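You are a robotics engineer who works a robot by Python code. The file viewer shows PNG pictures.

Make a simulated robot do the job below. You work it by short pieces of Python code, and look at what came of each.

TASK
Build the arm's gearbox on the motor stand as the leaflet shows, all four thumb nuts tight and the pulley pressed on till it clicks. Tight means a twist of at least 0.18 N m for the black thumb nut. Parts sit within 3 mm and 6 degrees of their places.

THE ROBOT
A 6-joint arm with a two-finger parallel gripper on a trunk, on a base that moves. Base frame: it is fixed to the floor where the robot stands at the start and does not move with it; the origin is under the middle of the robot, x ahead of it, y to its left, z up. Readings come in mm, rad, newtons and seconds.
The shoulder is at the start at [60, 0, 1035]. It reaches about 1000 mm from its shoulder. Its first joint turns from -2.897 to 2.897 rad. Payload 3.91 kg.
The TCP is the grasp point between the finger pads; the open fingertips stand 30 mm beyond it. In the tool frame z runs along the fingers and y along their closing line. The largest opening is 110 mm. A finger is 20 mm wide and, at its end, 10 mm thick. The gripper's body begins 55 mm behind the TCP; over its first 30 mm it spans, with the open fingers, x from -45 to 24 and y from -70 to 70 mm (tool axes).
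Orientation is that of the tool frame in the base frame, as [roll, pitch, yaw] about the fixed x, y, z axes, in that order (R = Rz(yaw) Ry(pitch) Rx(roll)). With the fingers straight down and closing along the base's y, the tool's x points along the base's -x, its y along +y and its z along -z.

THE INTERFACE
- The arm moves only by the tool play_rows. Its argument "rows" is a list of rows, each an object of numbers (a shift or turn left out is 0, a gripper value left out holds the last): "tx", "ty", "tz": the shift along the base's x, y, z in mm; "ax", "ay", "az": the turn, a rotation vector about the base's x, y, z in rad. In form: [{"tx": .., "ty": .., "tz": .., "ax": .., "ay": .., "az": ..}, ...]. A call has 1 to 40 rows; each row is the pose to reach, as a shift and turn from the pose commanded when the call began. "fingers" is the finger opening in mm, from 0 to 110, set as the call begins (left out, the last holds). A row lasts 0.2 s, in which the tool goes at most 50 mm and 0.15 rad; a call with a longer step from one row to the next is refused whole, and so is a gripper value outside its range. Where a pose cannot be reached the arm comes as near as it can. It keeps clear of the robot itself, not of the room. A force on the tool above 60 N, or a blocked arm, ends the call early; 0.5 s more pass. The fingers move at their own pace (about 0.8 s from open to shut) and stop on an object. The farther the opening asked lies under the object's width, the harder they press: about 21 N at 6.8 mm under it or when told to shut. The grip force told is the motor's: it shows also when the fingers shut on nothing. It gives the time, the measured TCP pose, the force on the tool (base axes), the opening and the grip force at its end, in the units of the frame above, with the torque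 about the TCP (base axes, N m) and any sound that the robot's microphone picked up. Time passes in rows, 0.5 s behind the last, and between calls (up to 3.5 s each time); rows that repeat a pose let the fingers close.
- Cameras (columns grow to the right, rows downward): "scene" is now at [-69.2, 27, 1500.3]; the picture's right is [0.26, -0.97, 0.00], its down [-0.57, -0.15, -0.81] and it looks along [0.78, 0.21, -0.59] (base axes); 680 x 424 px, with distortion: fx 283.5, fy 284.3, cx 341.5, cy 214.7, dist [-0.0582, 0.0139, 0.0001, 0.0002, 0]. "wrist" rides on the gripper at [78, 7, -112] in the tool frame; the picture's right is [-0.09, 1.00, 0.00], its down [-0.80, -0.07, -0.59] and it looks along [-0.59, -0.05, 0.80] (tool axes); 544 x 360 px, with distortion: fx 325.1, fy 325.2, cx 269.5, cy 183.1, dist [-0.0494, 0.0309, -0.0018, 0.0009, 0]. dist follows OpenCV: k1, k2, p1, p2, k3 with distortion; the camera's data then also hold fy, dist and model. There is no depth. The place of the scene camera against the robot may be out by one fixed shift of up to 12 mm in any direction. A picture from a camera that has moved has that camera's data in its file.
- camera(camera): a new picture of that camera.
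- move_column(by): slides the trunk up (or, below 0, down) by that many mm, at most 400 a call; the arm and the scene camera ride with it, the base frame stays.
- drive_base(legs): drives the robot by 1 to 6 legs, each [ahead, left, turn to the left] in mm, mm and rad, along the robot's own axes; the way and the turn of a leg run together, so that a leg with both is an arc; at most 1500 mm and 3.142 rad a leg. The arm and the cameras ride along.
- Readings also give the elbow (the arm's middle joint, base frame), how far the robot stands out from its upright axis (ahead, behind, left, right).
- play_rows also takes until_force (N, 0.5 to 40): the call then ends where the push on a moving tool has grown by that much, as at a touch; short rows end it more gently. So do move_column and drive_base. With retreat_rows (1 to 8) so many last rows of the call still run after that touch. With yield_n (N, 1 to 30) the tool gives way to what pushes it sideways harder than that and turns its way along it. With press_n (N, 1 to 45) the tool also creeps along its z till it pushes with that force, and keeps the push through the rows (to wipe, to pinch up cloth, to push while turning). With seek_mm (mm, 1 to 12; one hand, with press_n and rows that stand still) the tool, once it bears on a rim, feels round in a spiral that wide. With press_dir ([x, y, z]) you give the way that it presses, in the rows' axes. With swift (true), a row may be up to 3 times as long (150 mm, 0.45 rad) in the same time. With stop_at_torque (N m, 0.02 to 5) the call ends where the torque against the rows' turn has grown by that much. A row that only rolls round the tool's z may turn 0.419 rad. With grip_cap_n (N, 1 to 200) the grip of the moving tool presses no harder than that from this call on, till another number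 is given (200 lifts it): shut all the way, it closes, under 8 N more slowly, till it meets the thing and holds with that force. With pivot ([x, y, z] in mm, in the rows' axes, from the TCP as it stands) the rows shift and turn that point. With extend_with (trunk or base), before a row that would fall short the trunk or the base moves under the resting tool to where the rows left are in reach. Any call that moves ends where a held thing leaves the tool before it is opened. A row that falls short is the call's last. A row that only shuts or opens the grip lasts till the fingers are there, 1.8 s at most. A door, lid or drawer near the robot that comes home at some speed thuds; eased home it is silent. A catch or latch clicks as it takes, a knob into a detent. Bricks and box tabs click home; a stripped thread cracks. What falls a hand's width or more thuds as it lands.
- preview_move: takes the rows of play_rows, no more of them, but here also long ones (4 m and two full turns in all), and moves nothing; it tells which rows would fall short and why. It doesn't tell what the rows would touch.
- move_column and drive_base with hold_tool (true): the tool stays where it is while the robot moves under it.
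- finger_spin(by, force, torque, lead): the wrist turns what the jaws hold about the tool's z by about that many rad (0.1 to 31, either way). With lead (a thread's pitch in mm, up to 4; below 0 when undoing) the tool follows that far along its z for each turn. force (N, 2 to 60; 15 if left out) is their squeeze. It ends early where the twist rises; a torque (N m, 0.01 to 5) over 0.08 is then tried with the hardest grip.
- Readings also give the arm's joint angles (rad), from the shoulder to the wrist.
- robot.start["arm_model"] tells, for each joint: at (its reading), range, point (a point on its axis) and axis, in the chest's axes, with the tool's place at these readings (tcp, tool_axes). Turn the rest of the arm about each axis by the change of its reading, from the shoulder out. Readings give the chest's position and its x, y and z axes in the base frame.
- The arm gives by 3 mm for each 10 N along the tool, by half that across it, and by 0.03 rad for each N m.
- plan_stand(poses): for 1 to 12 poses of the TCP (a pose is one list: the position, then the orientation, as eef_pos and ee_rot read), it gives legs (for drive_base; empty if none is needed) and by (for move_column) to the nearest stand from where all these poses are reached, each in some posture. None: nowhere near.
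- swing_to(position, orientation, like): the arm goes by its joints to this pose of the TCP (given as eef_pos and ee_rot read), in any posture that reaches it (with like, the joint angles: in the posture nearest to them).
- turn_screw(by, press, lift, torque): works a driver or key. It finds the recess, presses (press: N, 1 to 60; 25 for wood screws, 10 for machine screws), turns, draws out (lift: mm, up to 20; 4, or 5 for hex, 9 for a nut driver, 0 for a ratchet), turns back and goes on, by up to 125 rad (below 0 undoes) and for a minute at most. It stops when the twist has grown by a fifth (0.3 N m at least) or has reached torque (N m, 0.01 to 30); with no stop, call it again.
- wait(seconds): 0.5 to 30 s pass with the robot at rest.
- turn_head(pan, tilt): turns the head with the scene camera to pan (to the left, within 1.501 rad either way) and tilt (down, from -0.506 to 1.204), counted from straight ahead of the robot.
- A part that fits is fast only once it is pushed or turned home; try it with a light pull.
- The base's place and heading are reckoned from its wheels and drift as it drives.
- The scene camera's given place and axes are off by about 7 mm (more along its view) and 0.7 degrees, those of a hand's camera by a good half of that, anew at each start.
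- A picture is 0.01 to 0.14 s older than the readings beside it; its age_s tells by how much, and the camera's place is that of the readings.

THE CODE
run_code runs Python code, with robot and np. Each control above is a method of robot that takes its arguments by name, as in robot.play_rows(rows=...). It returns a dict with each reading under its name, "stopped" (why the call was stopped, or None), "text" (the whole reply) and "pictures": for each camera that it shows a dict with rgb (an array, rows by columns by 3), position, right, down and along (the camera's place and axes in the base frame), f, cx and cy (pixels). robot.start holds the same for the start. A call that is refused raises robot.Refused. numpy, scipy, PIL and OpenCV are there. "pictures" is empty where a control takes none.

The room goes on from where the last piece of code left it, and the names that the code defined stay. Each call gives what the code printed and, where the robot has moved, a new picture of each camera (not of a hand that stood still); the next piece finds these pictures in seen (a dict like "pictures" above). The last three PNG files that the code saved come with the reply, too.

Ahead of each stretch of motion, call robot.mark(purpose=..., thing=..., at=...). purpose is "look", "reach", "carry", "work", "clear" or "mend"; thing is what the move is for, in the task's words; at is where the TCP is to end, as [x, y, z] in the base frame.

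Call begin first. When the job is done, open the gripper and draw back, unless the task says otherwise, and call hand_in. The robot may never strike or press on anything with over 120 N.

Request:
begin()

```text
The code runs in /workdir/runs/start0.
time: 0.0
eef_pos: [421.0, 120.1, 1211.9]
ee_rot: [3.141, -0.001, -3.141]
wrist_force: [-0.1, -0.7, -0.5]
torque: [-0.01, 0.02, 0.02]
width: 109.7
finger_force: 0.0
joint angles: [-0.492, 0.15, 0.0, 1.422, 0.0, 1.567, 0.492]
elbow: [70.8, 7.2, 1465.4]
trunk travel left (down, up): [-450.0, 90.0]
robot x, y, heading: [-1.2, 2.5, -0.004]
stands out: [470.0, 280.0, 280.0, 280.0]
chest position: [0.2, -0.2, 1034.1]
chest axes: [[1.0, 0.0, -0.0003], [0.0, 1.0, -0.0004], [0.0003, 0.0004, 1.0]]
head pan, tilt: [0.258, 0.63]
at 0 s; pictures: scene, wrist
```

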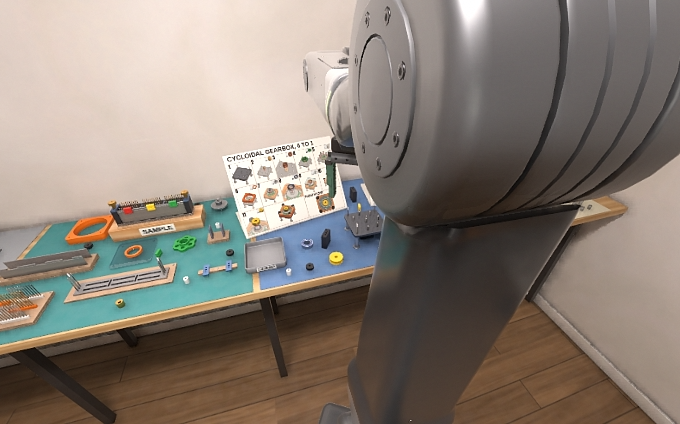

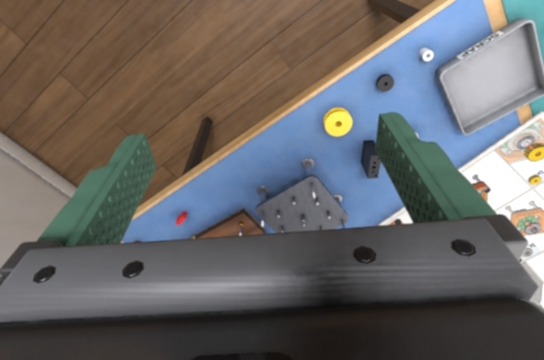

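```python
from PIL import Image
import cv2, json
s=robot.start
print(s.keys())
print(s['text'] if 'text' in s else '')
print(s['arm_model'])
for k,p in s['pictures'].items():
    print(k,{kk:vv for kk,vv in p.items() if kk!='rgb'})
def up(p,box=None,sc=3,name='a.png'):
    im=Image.fromarray(p['rgb'] if isinstance(p,dict) else p)
    if box: im=im.crop(box)
    im=im.resize((int(im.width*sc),int(im.height*sc)),Image.LANCZOS); im.save(name)
up(s['pictures']['scene'],(200,120,420,300),6,'a.png')
up(s['pictures']['scene'],(0,160,260,350),5,'b.png')
up(s['pictures']['wrist'],None,2.5,'c.png')
```

```text
dict_keys(['stopped', 'text', 'time', 'eef_pos', 'ee_rot', 'wrist_force', 'torque', 'width', 'finger_force', 'joint angles', 'elbow', 'trunk travel left (down, up)', 'robot x, y, heading', 'stands out', 'chest position', 'chest axes', 'head pan, tilt', 'pictures', 'arm_model'])
time: 0.0
eef_pos: [421.0, 120.1, 1211.9]
ee_rot: [3.141, -0.001, -3.141]
wrist_force: [-0.1, -0.7, -0.5]
torque: [-0.01, 0.02, 0.02]
width: 109.7
finger_force: 0.0
joint angles: [-0.492, 0.15, 0.0, 1.422, 0.0, 1.567, 0.492]
elbow: [70.8, 7.2, 1465.4]
trunk travel left (down, up): [-450.0, 90.0]
robot x, y, heading: [-1.2, 2.5, -0.004]
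stands out: [470.0, 280.0, 280.0, 280.0]
chest position: [0.2, -0.2, 1034.1]
chest axes: [[1.0, 0.0, -0.0003], [0.0, 1.0, -0.0004], [0.0003, 0.0004, 1.0]]
head pan, tilt: [0.258, 0.63]
{'at': [-0.49253, 0.15045, 0.0, 1.42297, 0.0, 1.568, 0.49236], 'range': [[-2.86234, 2.86234], [-1.46608, 2.05949], [0.0, 0.0], [0.03491, 2.6529], [-2.86234, 2.86234], [-2.00713, 2.00713], [-3.00197, 3.00197]], 'point': [[59.7, -0.3, -179.9], [59.7, -0.4, 0.1], [76.7, 8.7, 127.7], [72.8, 6.6, 432.8], [174.2, 61.0, 382.5], [420.7, 119.4, 382.0], [420.7, 119.4, 312.0]], 'axis': [[0.0003, 0.0004, -1.0], [-0.4728, 0.8812, 0.0002], [0.0, 0.0, 0.0], [-0.4728, 0.8812, 0.0002], [0.8812, 0.4728, -0.0022], [-0.4728, 0.8812, 0.0001], [0.0004, 0.0003, -1.0]], 'slides': [False, False, False, False, False, False, False], 'tcp': [420.7, 119.4, 177.0], 'tool_axes': [[-1.0, 0.0, -0.0004], [0.0, 1.0, 0.0003], [0.0004, 0.0003, -1.0]]}
scene {'position': array([ -69.2,   27. , 1500.3]), 'right': array([ 2.554e-01, -9.668e-01,  3.000e-04]), 'down': array([-0.5696, -0.1507, -0.808 ]), 'along': array([ 0.7813,  0.2062, -0.5892]), 'f': 283.5, 'cx': 341.5, 'cy': 214.7, 'fy': 284.3, 'dist': array([-0.0582,  0.0139,  0.0001,  0.0002,  0.    ]), 'model': 'radial', 'age_s': 0.103}
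wrist {'position': array([ 343.1,  127.7, 1322.8]), 'right': array([ 0.089 ,  0.996 , -0.0015]), 'down': array([ 0.801 , -0.0708,  0.5943]), 'along': array([ 0.5919, -0.0541, -0.8042]), 'f': 325.1, 'cx': 269.5, 'cy': 183.1, 'fy': 325.2, 'dist': array([-0.0494,  0.0309, -0.0018,  0.0009,  0.    ]), 'model': 'radial', 'age_s': 0.099}
at 0 s; pictures: a.png, b.png, c.png
```

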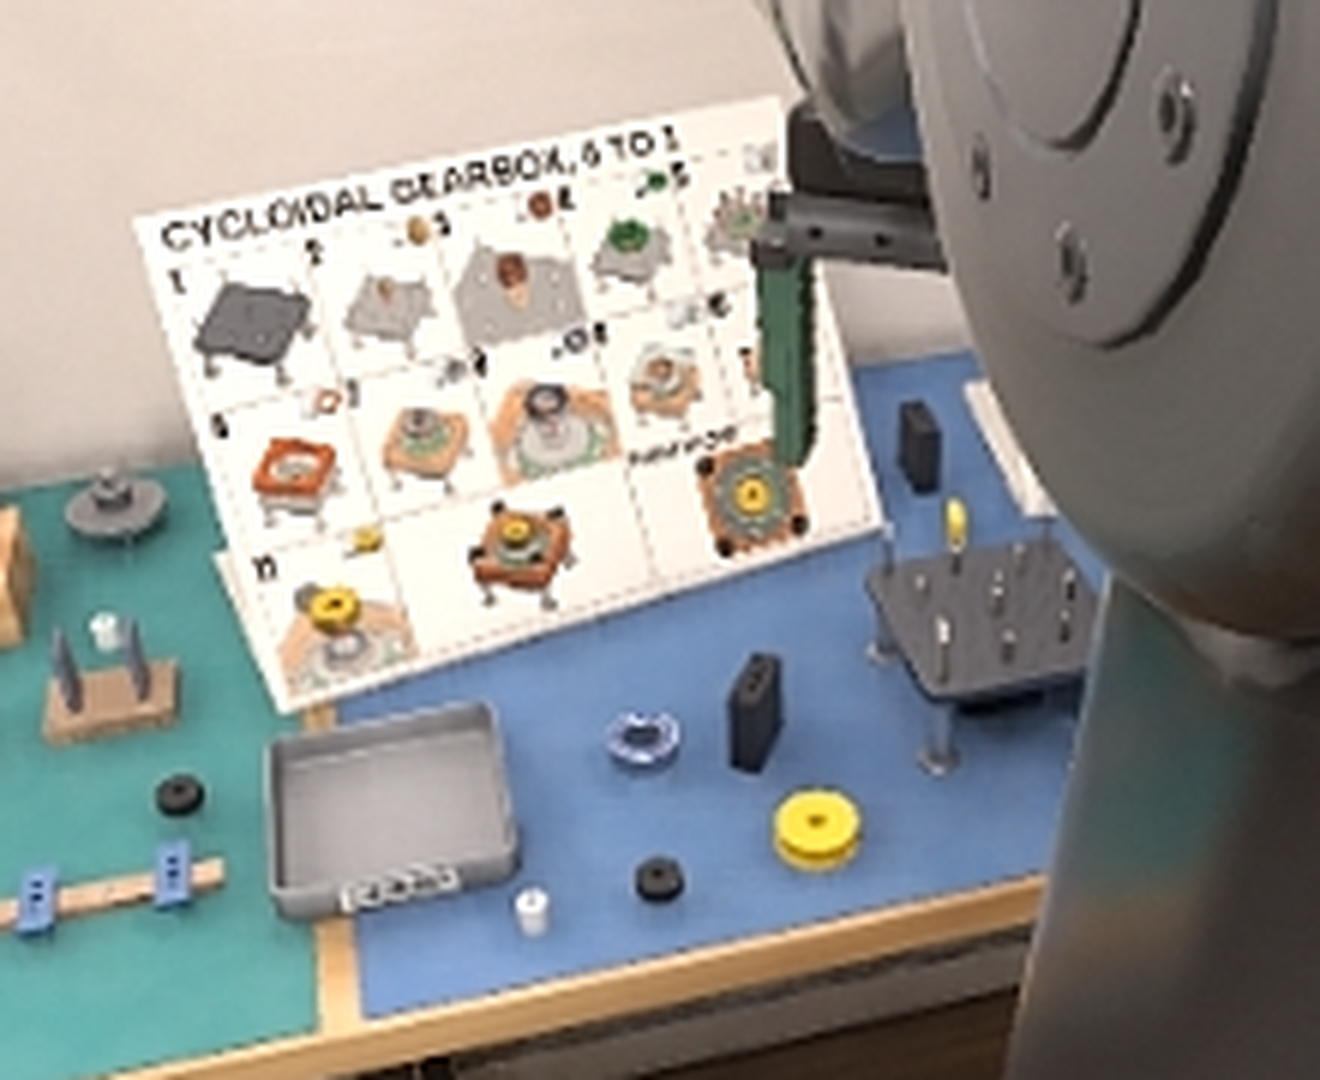

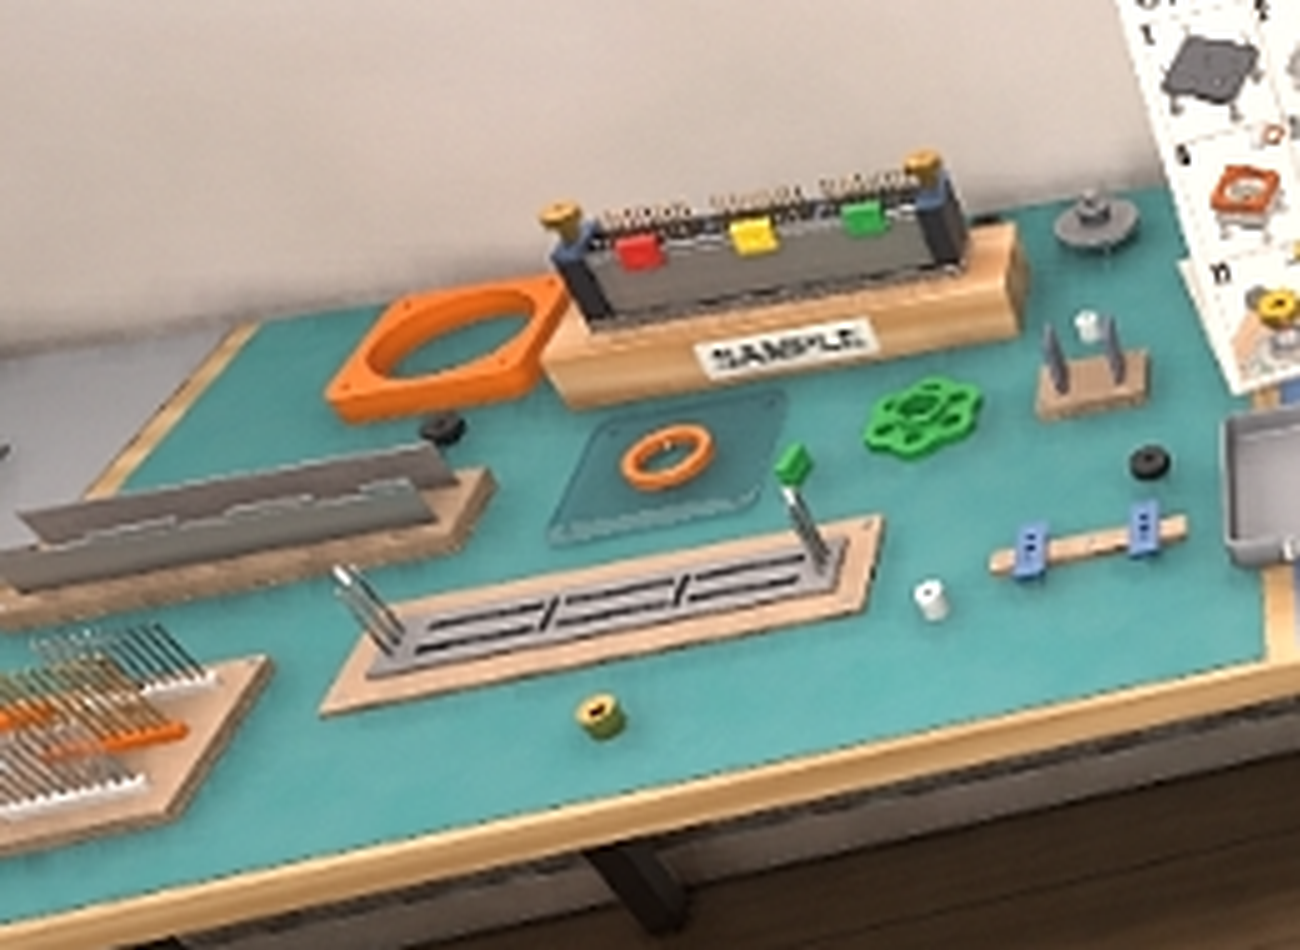

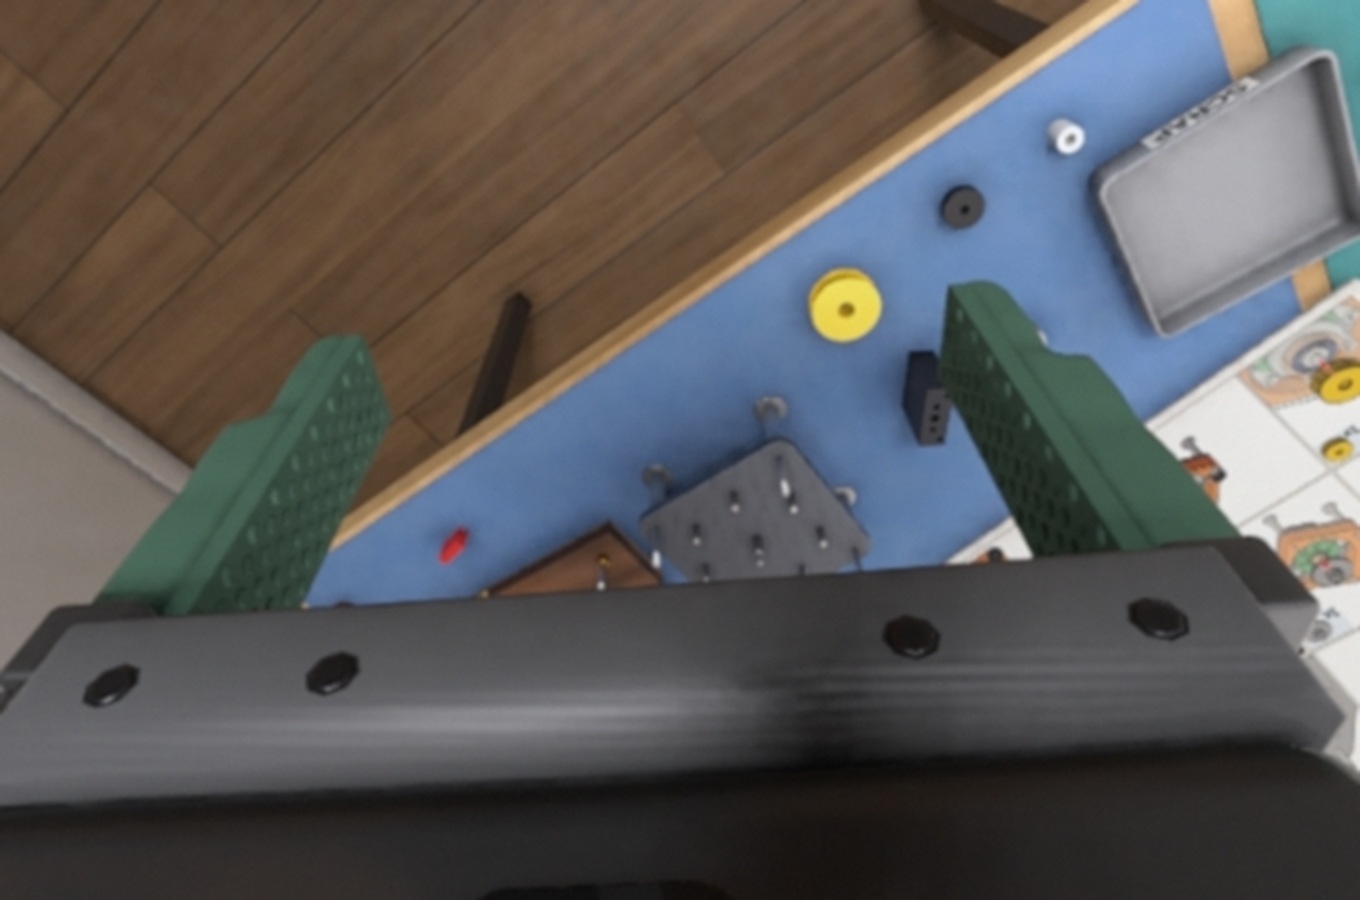

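```python
from scipy.spatial.transform import Rotation as Rot
def Kd(p):
    return np.array([[p['f'],0,p['cx']],[0,p.get('fy',p['f']),p['cy']],[0,0,1.]]), np.array(p['dist'],float)
def Rc(p):
    M=np.array([p['right'],p['down'],p['along']],float).T
    U,_,Vt=np.linalg.svd(M); return U@Vt
def ray(p,uv):
    K,d=Kd(p)
    n=cv2.undistortPointsIter(np.array(uv,float).reshape(-1,1,2),K,d,None,None,(3,50,1e-9)).reshape(-1,2)
    v=np.c_[n,np.ones(len(n))]@Rc(p).T
    v/=np.linalg.norm(v,axis=1)[:,None]
    return v[0] if np.ndim(uv)==1 else v
def onz(p,uv,z):
    v=ray(p,uv); o=np.array(p['position'],float)
    t=(z-o[2])/v[...,2]
    return o+v*np.expand_dims(t,-1)
def proj(p,X):
    K,d=Kd(p); X=np.array(X,float)
    c=(X.reshape(-1,3)-p['position'])@Rc(p)
    uv=cv2.projectPoints(c,np.zeros(3),np.zeros(3),K,d)[0].reshape(-1,2)
    return uv[0] if X.ndim==1 else uv
def tri(obs):
    A=np.zeros((3,3));b=np.zeros(3)
    for p,uv in obs:
        v=ray(p,uv);M=np.eye(3)-np.outer(v,v);A+=M;b+=M@p['position']
    X=np.linalg.solve(A,b)
    return X,[np.round(proj(p,X)-uv,1) for p,uv in obs]
np.set_printoptions(precision=2,suppress=True,linewidth=160)
S0=s['pictures']['scene'];W0=s['pictures']['wrist']
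def px(u,v,box,sc): return (box[0]+(u+.5)/sc-.5,box[1]+(v+.5)/sc-.5)
A=lambda u,v:px(u,v,(200,120),6); B=lambda u,v:px(u,v,(0,160),5); C=lambda u,v:px(u,v,(0,0),2.5)
for n,a,c in [('pulley',A(817,820),C(846,309)),('nut',A(660,873),C(964,209)),('roller',A(532,900),C(1070,139)),('foot',A(937,760),C(770,408))]:
    print(n,tri([(S0,a),(W0,c)]))
```

```text
pulley (array([598.32, 222.27, 818.76]), [array([0.3, 0. ]), array([ 0.6, -0.1])])
nut (array([534.04, 293.48, 821.42]), [array([0.2, 0.1]), array([ 0.5, -0.1])])
roller (array([495.45, 351.76, 823.53]), [array([0.3, 0.1]), array([ 0.9, -0. ])])
foot (array([686.95, 171.14, 798.47]), [array([ 0.4, -0. ]), array([ 0.8, -0.3])])
at 0 s; pictures: none, as the robot has not moved
```

```python
from PIL import ImageDraw
def topview(p,z,x0,x1,y0,y1,res=1.0,name=None,grid=100):
    # image: up = +x, left = +y
    xs=np.arange(x1,x0,-res); ys=np.arange(y1,y0,-res)
    X,Y=np.meshgrid(xs,ys,indexing='ij')
    P=np.stack([X,Y,np.full_like(X,z)],-1).reshape(-1,3).astype(float)
    uv=proj(p,P).reshape(X.shape+(2,)).astype(np.float32)
    c=((P-p['position'])@Rc(p)).reshape(X.shape+(3,))
    bad=(c[...,2]<=0)|(np.hypot(c[...,0],c[...,1])>1.7*c[...,2])
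    uv[bad]=-10
    im=cv2.remap(np.ascontiguousarray(p['rgb']),uv[...,0],uv[...,1],cv2.INTER_CUBIC)
    I=Image.fromarray(im);d=ImageDraw.Draw(I)
    if grid:
        for x in np.arange(np.ceil(x0/grid)*grid,x1,grid):
            d.line([(0,(x1-x)/res),(12,(x1-x)/res)],fill=(255,0,0)); d.text((14,(x1-x)/res-5),'%d'%x,fill=(255,0,0))
            for y in np.arange(np.ceil(y0/grid)*grid,y1,grid):
                u,v=(y1-y)/res,(x1-x)/res
                d.line([(u-3,v),(u+3,v)],fill=(255,0,0));d.line([(u,v-3),(u,v+3)],fill=(255,0,0))
        for y in np.arange(np.ceil(y0/grid)*grid,y1,grid):
            d.text(((y1-y)/res-8,2),'%d'%y,fill=(255,0,0))
    if name: I.save(name)
    return I
topview(S0,798.,-100.,1400.,-700.,1400.,1.5,'a.png')
topview(W0,798.,300.,1100.,-400.,600.,1,'b.png')
e=[onz(S0,uv,798) for uv in [(0,346),(255,291),(373,266),(620,208)]]
print(np.array(e))
```

```text
[[  54.4  1003.88  798.  ]
 [ 407.23  429.53  798.  ]
 [ 605.74   95.04  798.  ]
 [1237.31 -942.28  798.  ]]
at 0 s; pictures: a.png, b.png
```

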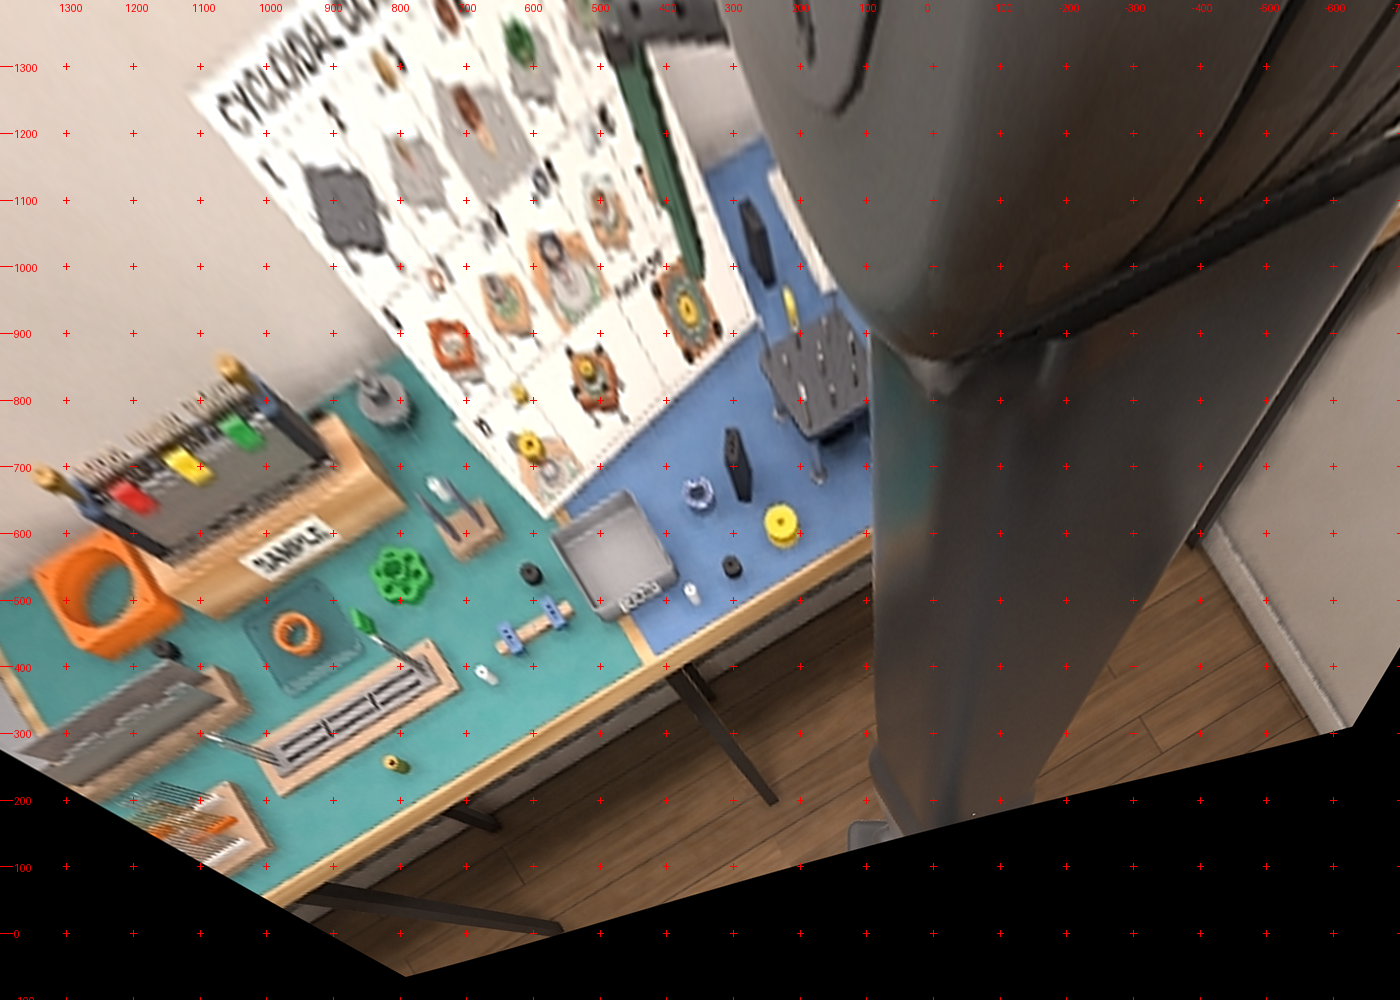

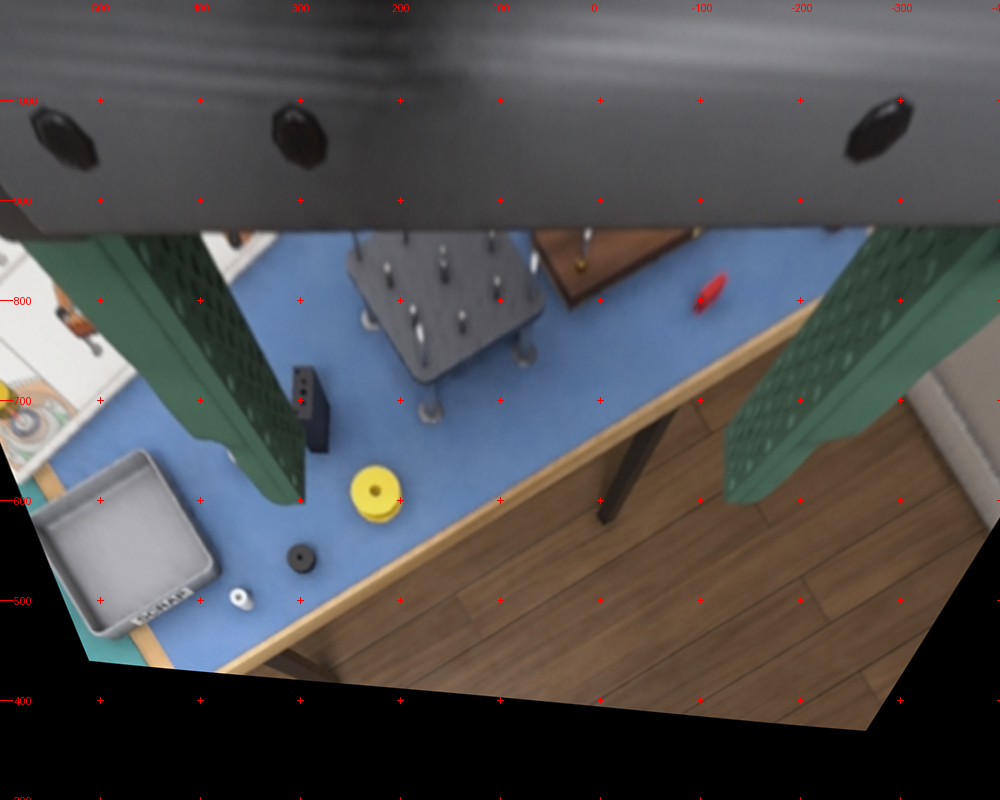

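```python
K,d=Kd(S0)
obj=np.array([[0,0,0],[420,0,0],[0,297,0],[420,297,0]],float)
uv=np.array([A(133,217),A(778,97),A(285,708),A(882,528)])
bl=onz(S0,uv[2],805);br=onz(S0,uv[3],805);print(bl,br,np.linalg.norm(bl-br))
u=(br-bl)/np.linalg.norm(br-bl)
for o,q in[(bl,uv[0]),(br,uv[1])]:
    v=ray(S0,q);t=((o-S0['position'])@u)/(v@u);P=S0['position']+t*v;print(P,np.linalg.norm(P-o))
ok,rv,tv=cv2.solvePnP(obj,uv,K,d,flags=cv2.SOLVEPNP_IPPE)
Rl=Rc(S0)@cv2.Rodrigues(rv)[0];tl=Rc(S0)@tv.ravel()+S0['position']
print(Rl,tl,[tl+Rl@o for o in obj])
print(cv2.projectPoints(obj,rv,tv,K,d)[0].reshape(-1,2)-uv)
ims=[robot.camera(camera='scene')['pictures']['scene']['rgb'].astype(float) for i in range(6)]
m=np.mean(ims,0); print(np.std(ims,0).mean())
up(m.astype(np.uint8),(215,130,355,245),9,'a.png')
```

```text
[620.46 577.31 805.  ] [908.57 262.41 805.  ] 426.81383937710933
[ 809.09  749.89 1034.76] 343.741944707975
[1024.8   368.75 1071.96] 309.97651480555254
[[ 0.73 -0.4   0.56]
 [-0.68 -0.36  0.63]
 [-0.05 -0.84 -0.53]] [ 689.14  648.45 1101.14] [array([ 689.14,  648.45, 1101.14]), array([ 994.67,  360.96, 1081.22]), array([571.64, 540.95, 850.44]), array([877.18, 253.45, 830.53])]
[[ 0.49 -0.68]
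 [-0.37  0.57]
 [-0.44  0.69]
 [ 0.33 -0.59]]
0.6849912390083965
at 0 s; pictures: a.png
```

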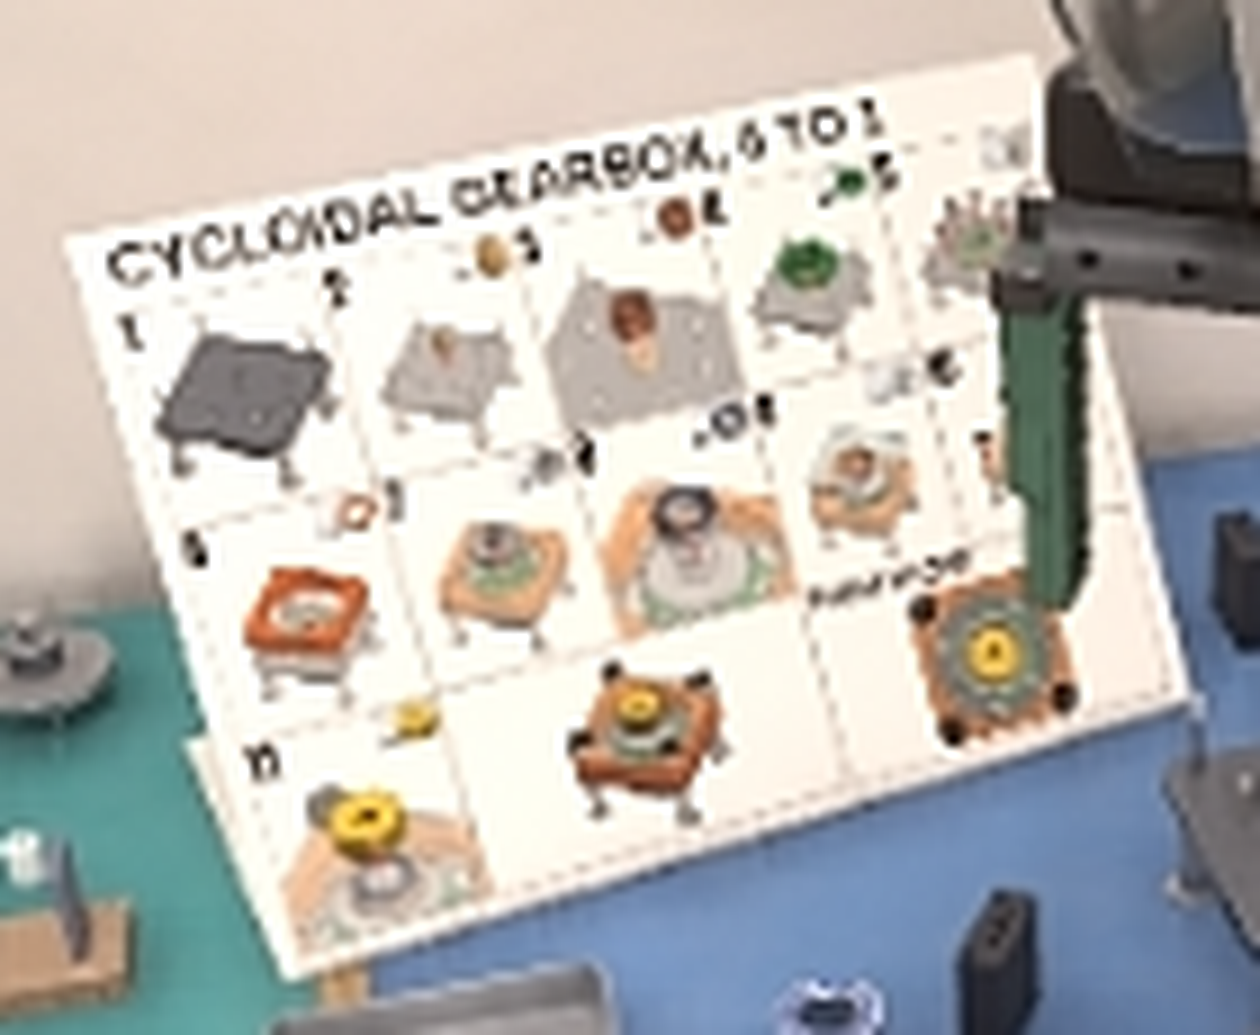

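```python
import pickle
from scipy.spatial.transform import Slerp
from scipy.interpolate import CubicSpline, PchipInterpolator
last=dict(s)
LOG=[]
def Rof(r): return Rot.from_euler('xyz',r['ee_rot']).as_matrix()
def Pof(r): return np.array(r['eef_pos'],float)
def Rz(a): return Rot.from_rotvec([0,0,a]).as_matrix()
def Ry(a): return Rot.from_rotvec([0,a,0]).as_matrix()
def Rx(a): return Rot.from_rotvec([a,0,0]).as_matrix()
def Rd(yaw,tilt=0): return Rz(yaw)@np.diag([-1.,1,-1])@Ry(-tilt)
def yawof(R): return np.arctan2(-R[0,1],R[1,1])
def keep(r,show=True):
    global last
    last=r
    if show:
        print('pos',Pof(r),'yaw %.3f'%yawof(Rof(r)),'z',np.round(Rof(r)[:,2]*1000),'F',r['wrist_force'],'T',r['torque'],'w',r['width'],'g',r['finger_force'],'stop',r['stopped'])
        for l in r['text'].split('\n'):
            if not any(l.startswith(k) for k in ['time','eef_pos','ee_rot','wrist_force','torque:','width','finger_force','joint angles','elbow','trunk travel','robot x','stands out','chest','head pan']): print('   >',l)
    return r
def mkrows(P0,R0,poses):
    rows=[]
    for P,R in poses:
        t=np.array(P)-P0; a=Rot.from_matrix(R@R0.T).as_rotvec()
        rows.append(dict(tx=float(t[0]),ty=float(t[1]),tz=float(t[2]),ax=float(a[0]),ay=float(a[1]),az=float(a[2])))
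    return rows
def path(P0,R0,way,v=42.,w=0.13,ease=True):
    # way: list of (P,R); a smooth curve through them, eased at both ends
    Ps=[P0]+[np.array(p,float) for p,_ in way]; Rs=[R0]
    for _,R in way: Rs.append(Rs[-1] if R is None else R)
    seg=[max(np.linalg.norm(Ps[i+1]-Ps[i])/v,Rot.from_matrix(Rs[i+1]@Rs[i].T).magnitude()/w,1e-3) for i in range(len(way))]
    T=np.r_[0,np.cumsum(seg)]
    cs=PchipInterpolator(T,np.array(Ps)) if len(way)>1 else (lambda t:Ps[0]+np.outer(t/T[-1],Ps[1]-Ps[0]))
    sl=Slerp(T,Rot.from_matrix(Rs))
    n=max(1,int(np.ceil(T[-1]))+(1 if ease and T[-1]>1 else 0))
    while True:
        wt=np.ones(n)
        if ease and n>=3: wt[0]=wt[-1]=.5
        t=np.clip(np.cumsum(wt)/wt.sum()*T[-1],0,T[-1])
        PP=cs(t);RR=sl(t)
        dp=np.linalg.norm(np.diff(np.vstack([P0,PP]),axis=0),axis=1)
        Ra=Rot.concatenate([Rot.from_matrix(R0),RR]);da=(Ra[1:]*Ra[:-1].inv()).magnitude()
        if dp.max()<49 and da.max()<0.147: break
        n+=1
    return [(p,r) for p,r in zip(PP,RR.as_matrix())]
def go(way,v=42.,w=0.13,hold=0,show=True,**kw):
    P0,R0=Pof(last),Rof(last)
    ps=path(P0,R0,way,v,w); ps+= [ps[-1]]*hold
    assert len(ps)<=40,len(ps)
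    return keep(robot.play_rows(rows=mkrows(P0,R0,ps),**kw),show)
def prev(way):
    P0,R0=Pof(last),Rof(last)
    r=robot.preview_move(rows=mkrows(P0,R0,path(P0,R0,way)[:40])); print(r['text'])
def snap(cam='wrist',n=3):
    ps=[robot.camera(camera=cam)['pictures'][cam] for i in range(n)]
    p=dict(ps[-1]);p['rgb']=np.mean([q['rgb'] for q in ps],0).round().astype(np.uint8)
    p['P']=Pof(last);p['R']=Rof(last);p['width']=last['width'];p['base']=np.array(last['robot x, y, heading']);p['q']=np.array(last['joint angles'])
    LOG.append(p);p['id']=len(LOG)-1
    return p
camT=np.array([78,7,-112.])
R1=Rd(0.85,np.radians(33))
Cc=np.array([828,473,940.])-370*np.array([.56,.63,-.53])
P1=Cc-R1@camT
print(P1)
prev([(P1,R1)])
```

```text
[ 709.49  330.25 1084.65]
every row is in reach
at 0 s; pictures: scene, wrist
```

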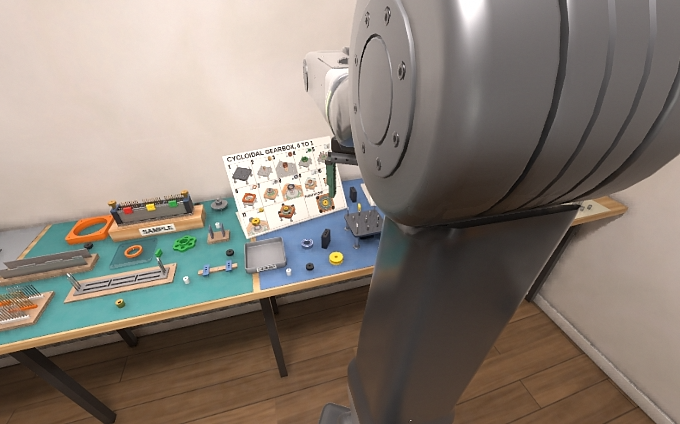

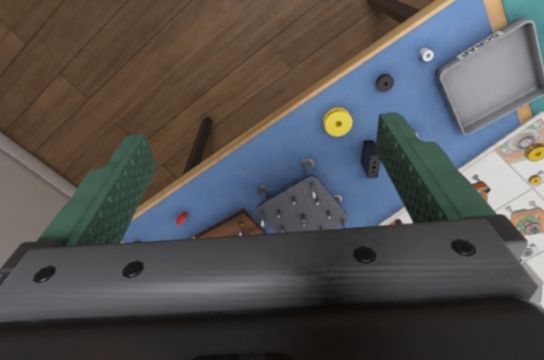

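```python
W0=snap('wrist');S0=snap('scene')
R1=Rd(0.85,np.radians(38))
Cc=np.array([828,473,940.])-370*np.array([.56,.63,-.53])
P1=Cc-R1@camT
robot.mark(purpose='look',thing='leaflet',at=P1.tolist())
go([(P1,R1)])
W1=snap('wrist');S1=snap('scene')
def upr(p,box=None,sc=3,name='a.png'):
    im=Image.fromarray(p['rgb'])
    if box: im=im.crop(box)
    im.resize((int(im.width*sc),int(im.height*sc)),Image.LANCZOS).rotate(180).save(name)
upr(W1,(0,0,544,250),3,'a.png')
```

```text
pos [ 712.7  331.9 1095.9] yaw 0.845 z [ 407.  460. -789.] F [0.3, -0.8, -0.1] T [0.01, -0.03, -0.01] w 109.7 g 0.0 stop None
   > joints allow a turn about the tool's z of: [3.491, -2.443]
at 3 s; pictures: scene, wrist, a.png
```

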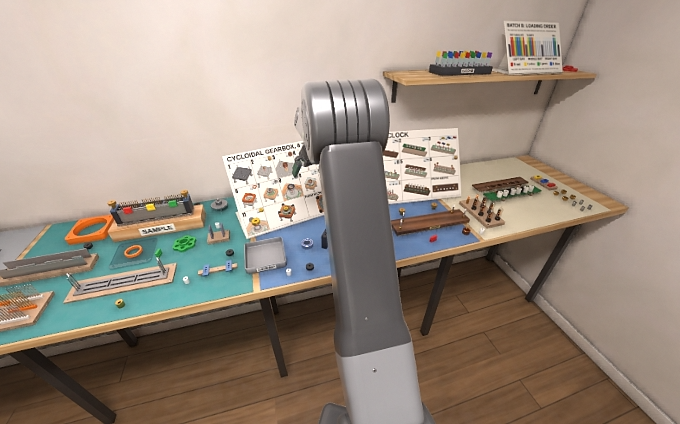

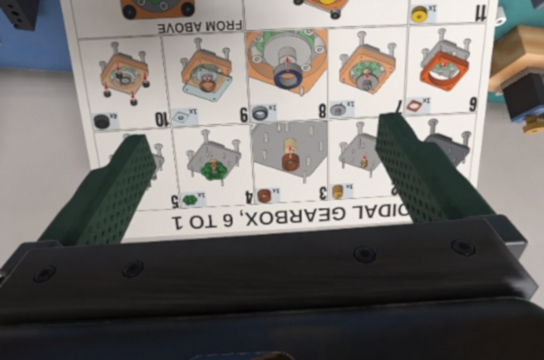

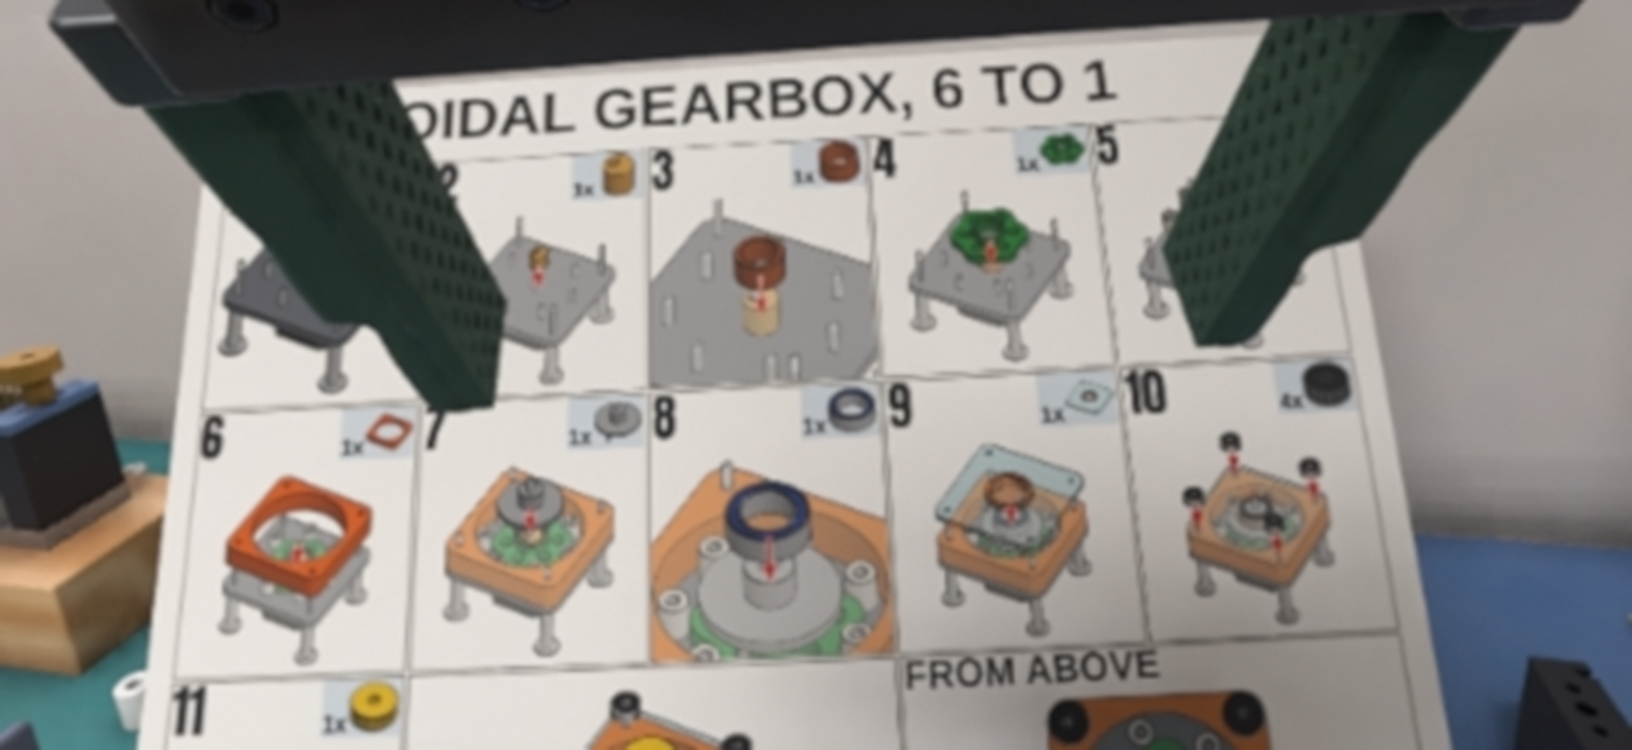

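```python
up(S1,(380,140,640,260),6,'a.png')
up(S1,(400,10,620,100),6,'b.png')
upr(W1,(70,0,480,130),4,'c.png')
```

```text
at 3 s; pictures: a.png, b.png, c.png
```

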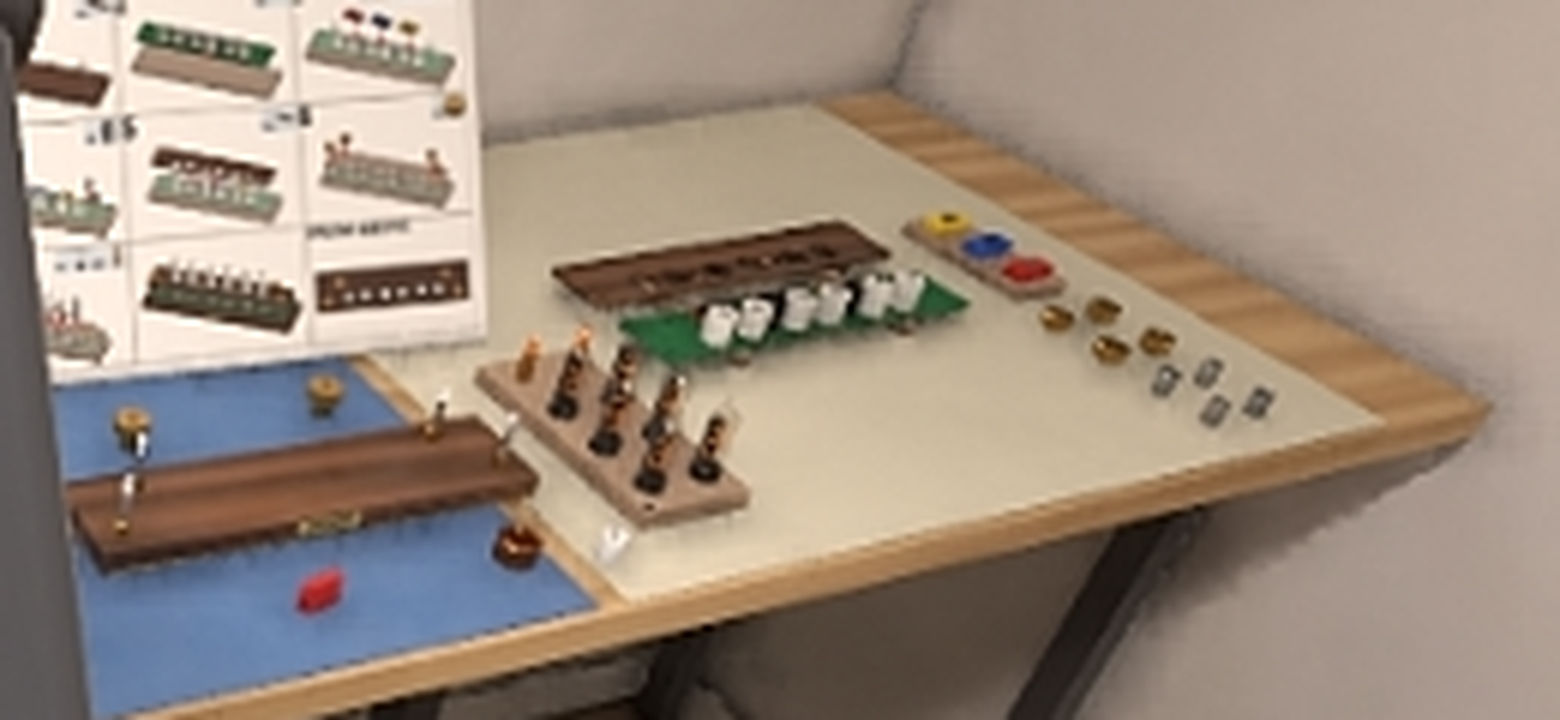

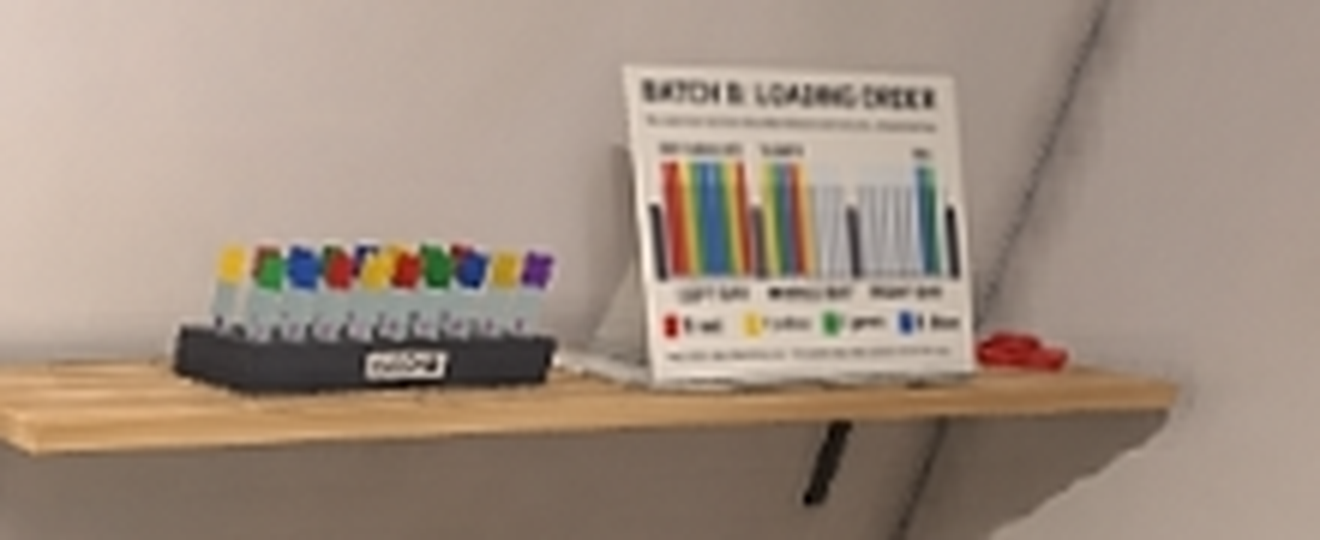

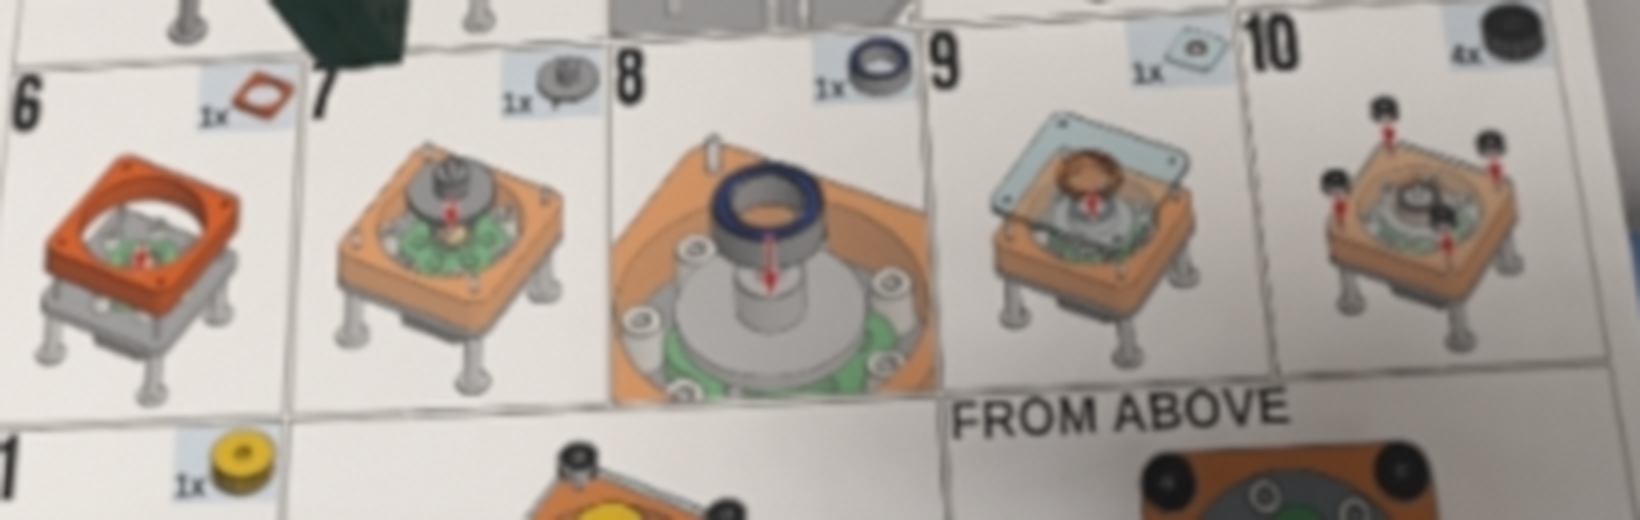

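```python
R2=Rd(0.72,np.radians(35))
P2=np.array([812,285,1075.])
R3=Rd(0.80,np.radians(20)); P3=np.array([795,330,978.])
robot.mark(purpose='look',thing='leaflet',at=P3.tolist())
go([(P2,R2)])
W2=snap('wrist');S2=snap('scene')
go([(P3,R3)])
W3=snap('wrist');S3=snap('scene')
upr(W2,(0,0,544,250),3,'a.png')
upr(W3,(0,0,544,250),3,'b.png')
```

```text
pos [ 811.5  286.3 1074.6] yaw 0.726 z [ 429.  382. -818.] F [0.9, -0.7, -0.3] T [0.04, 0.01, -0.05] w 109.7 g 0.1 stop None
   > joints allow a turn about the tool's z of: [3.316, -2.618]
pos [795.7 329.5 978.7] yaw 0.800 z [ 243.  242. -939.] F [-0.3, -0.3, 0.1] T [0.01, -0.04, 0.03] w 109.7 g 0.1 stop None
   > joints allow a turn about the tool's z of: [3.316, -2.618]
at 6 s; pictures: scene, wrist, a.png, b.png
```

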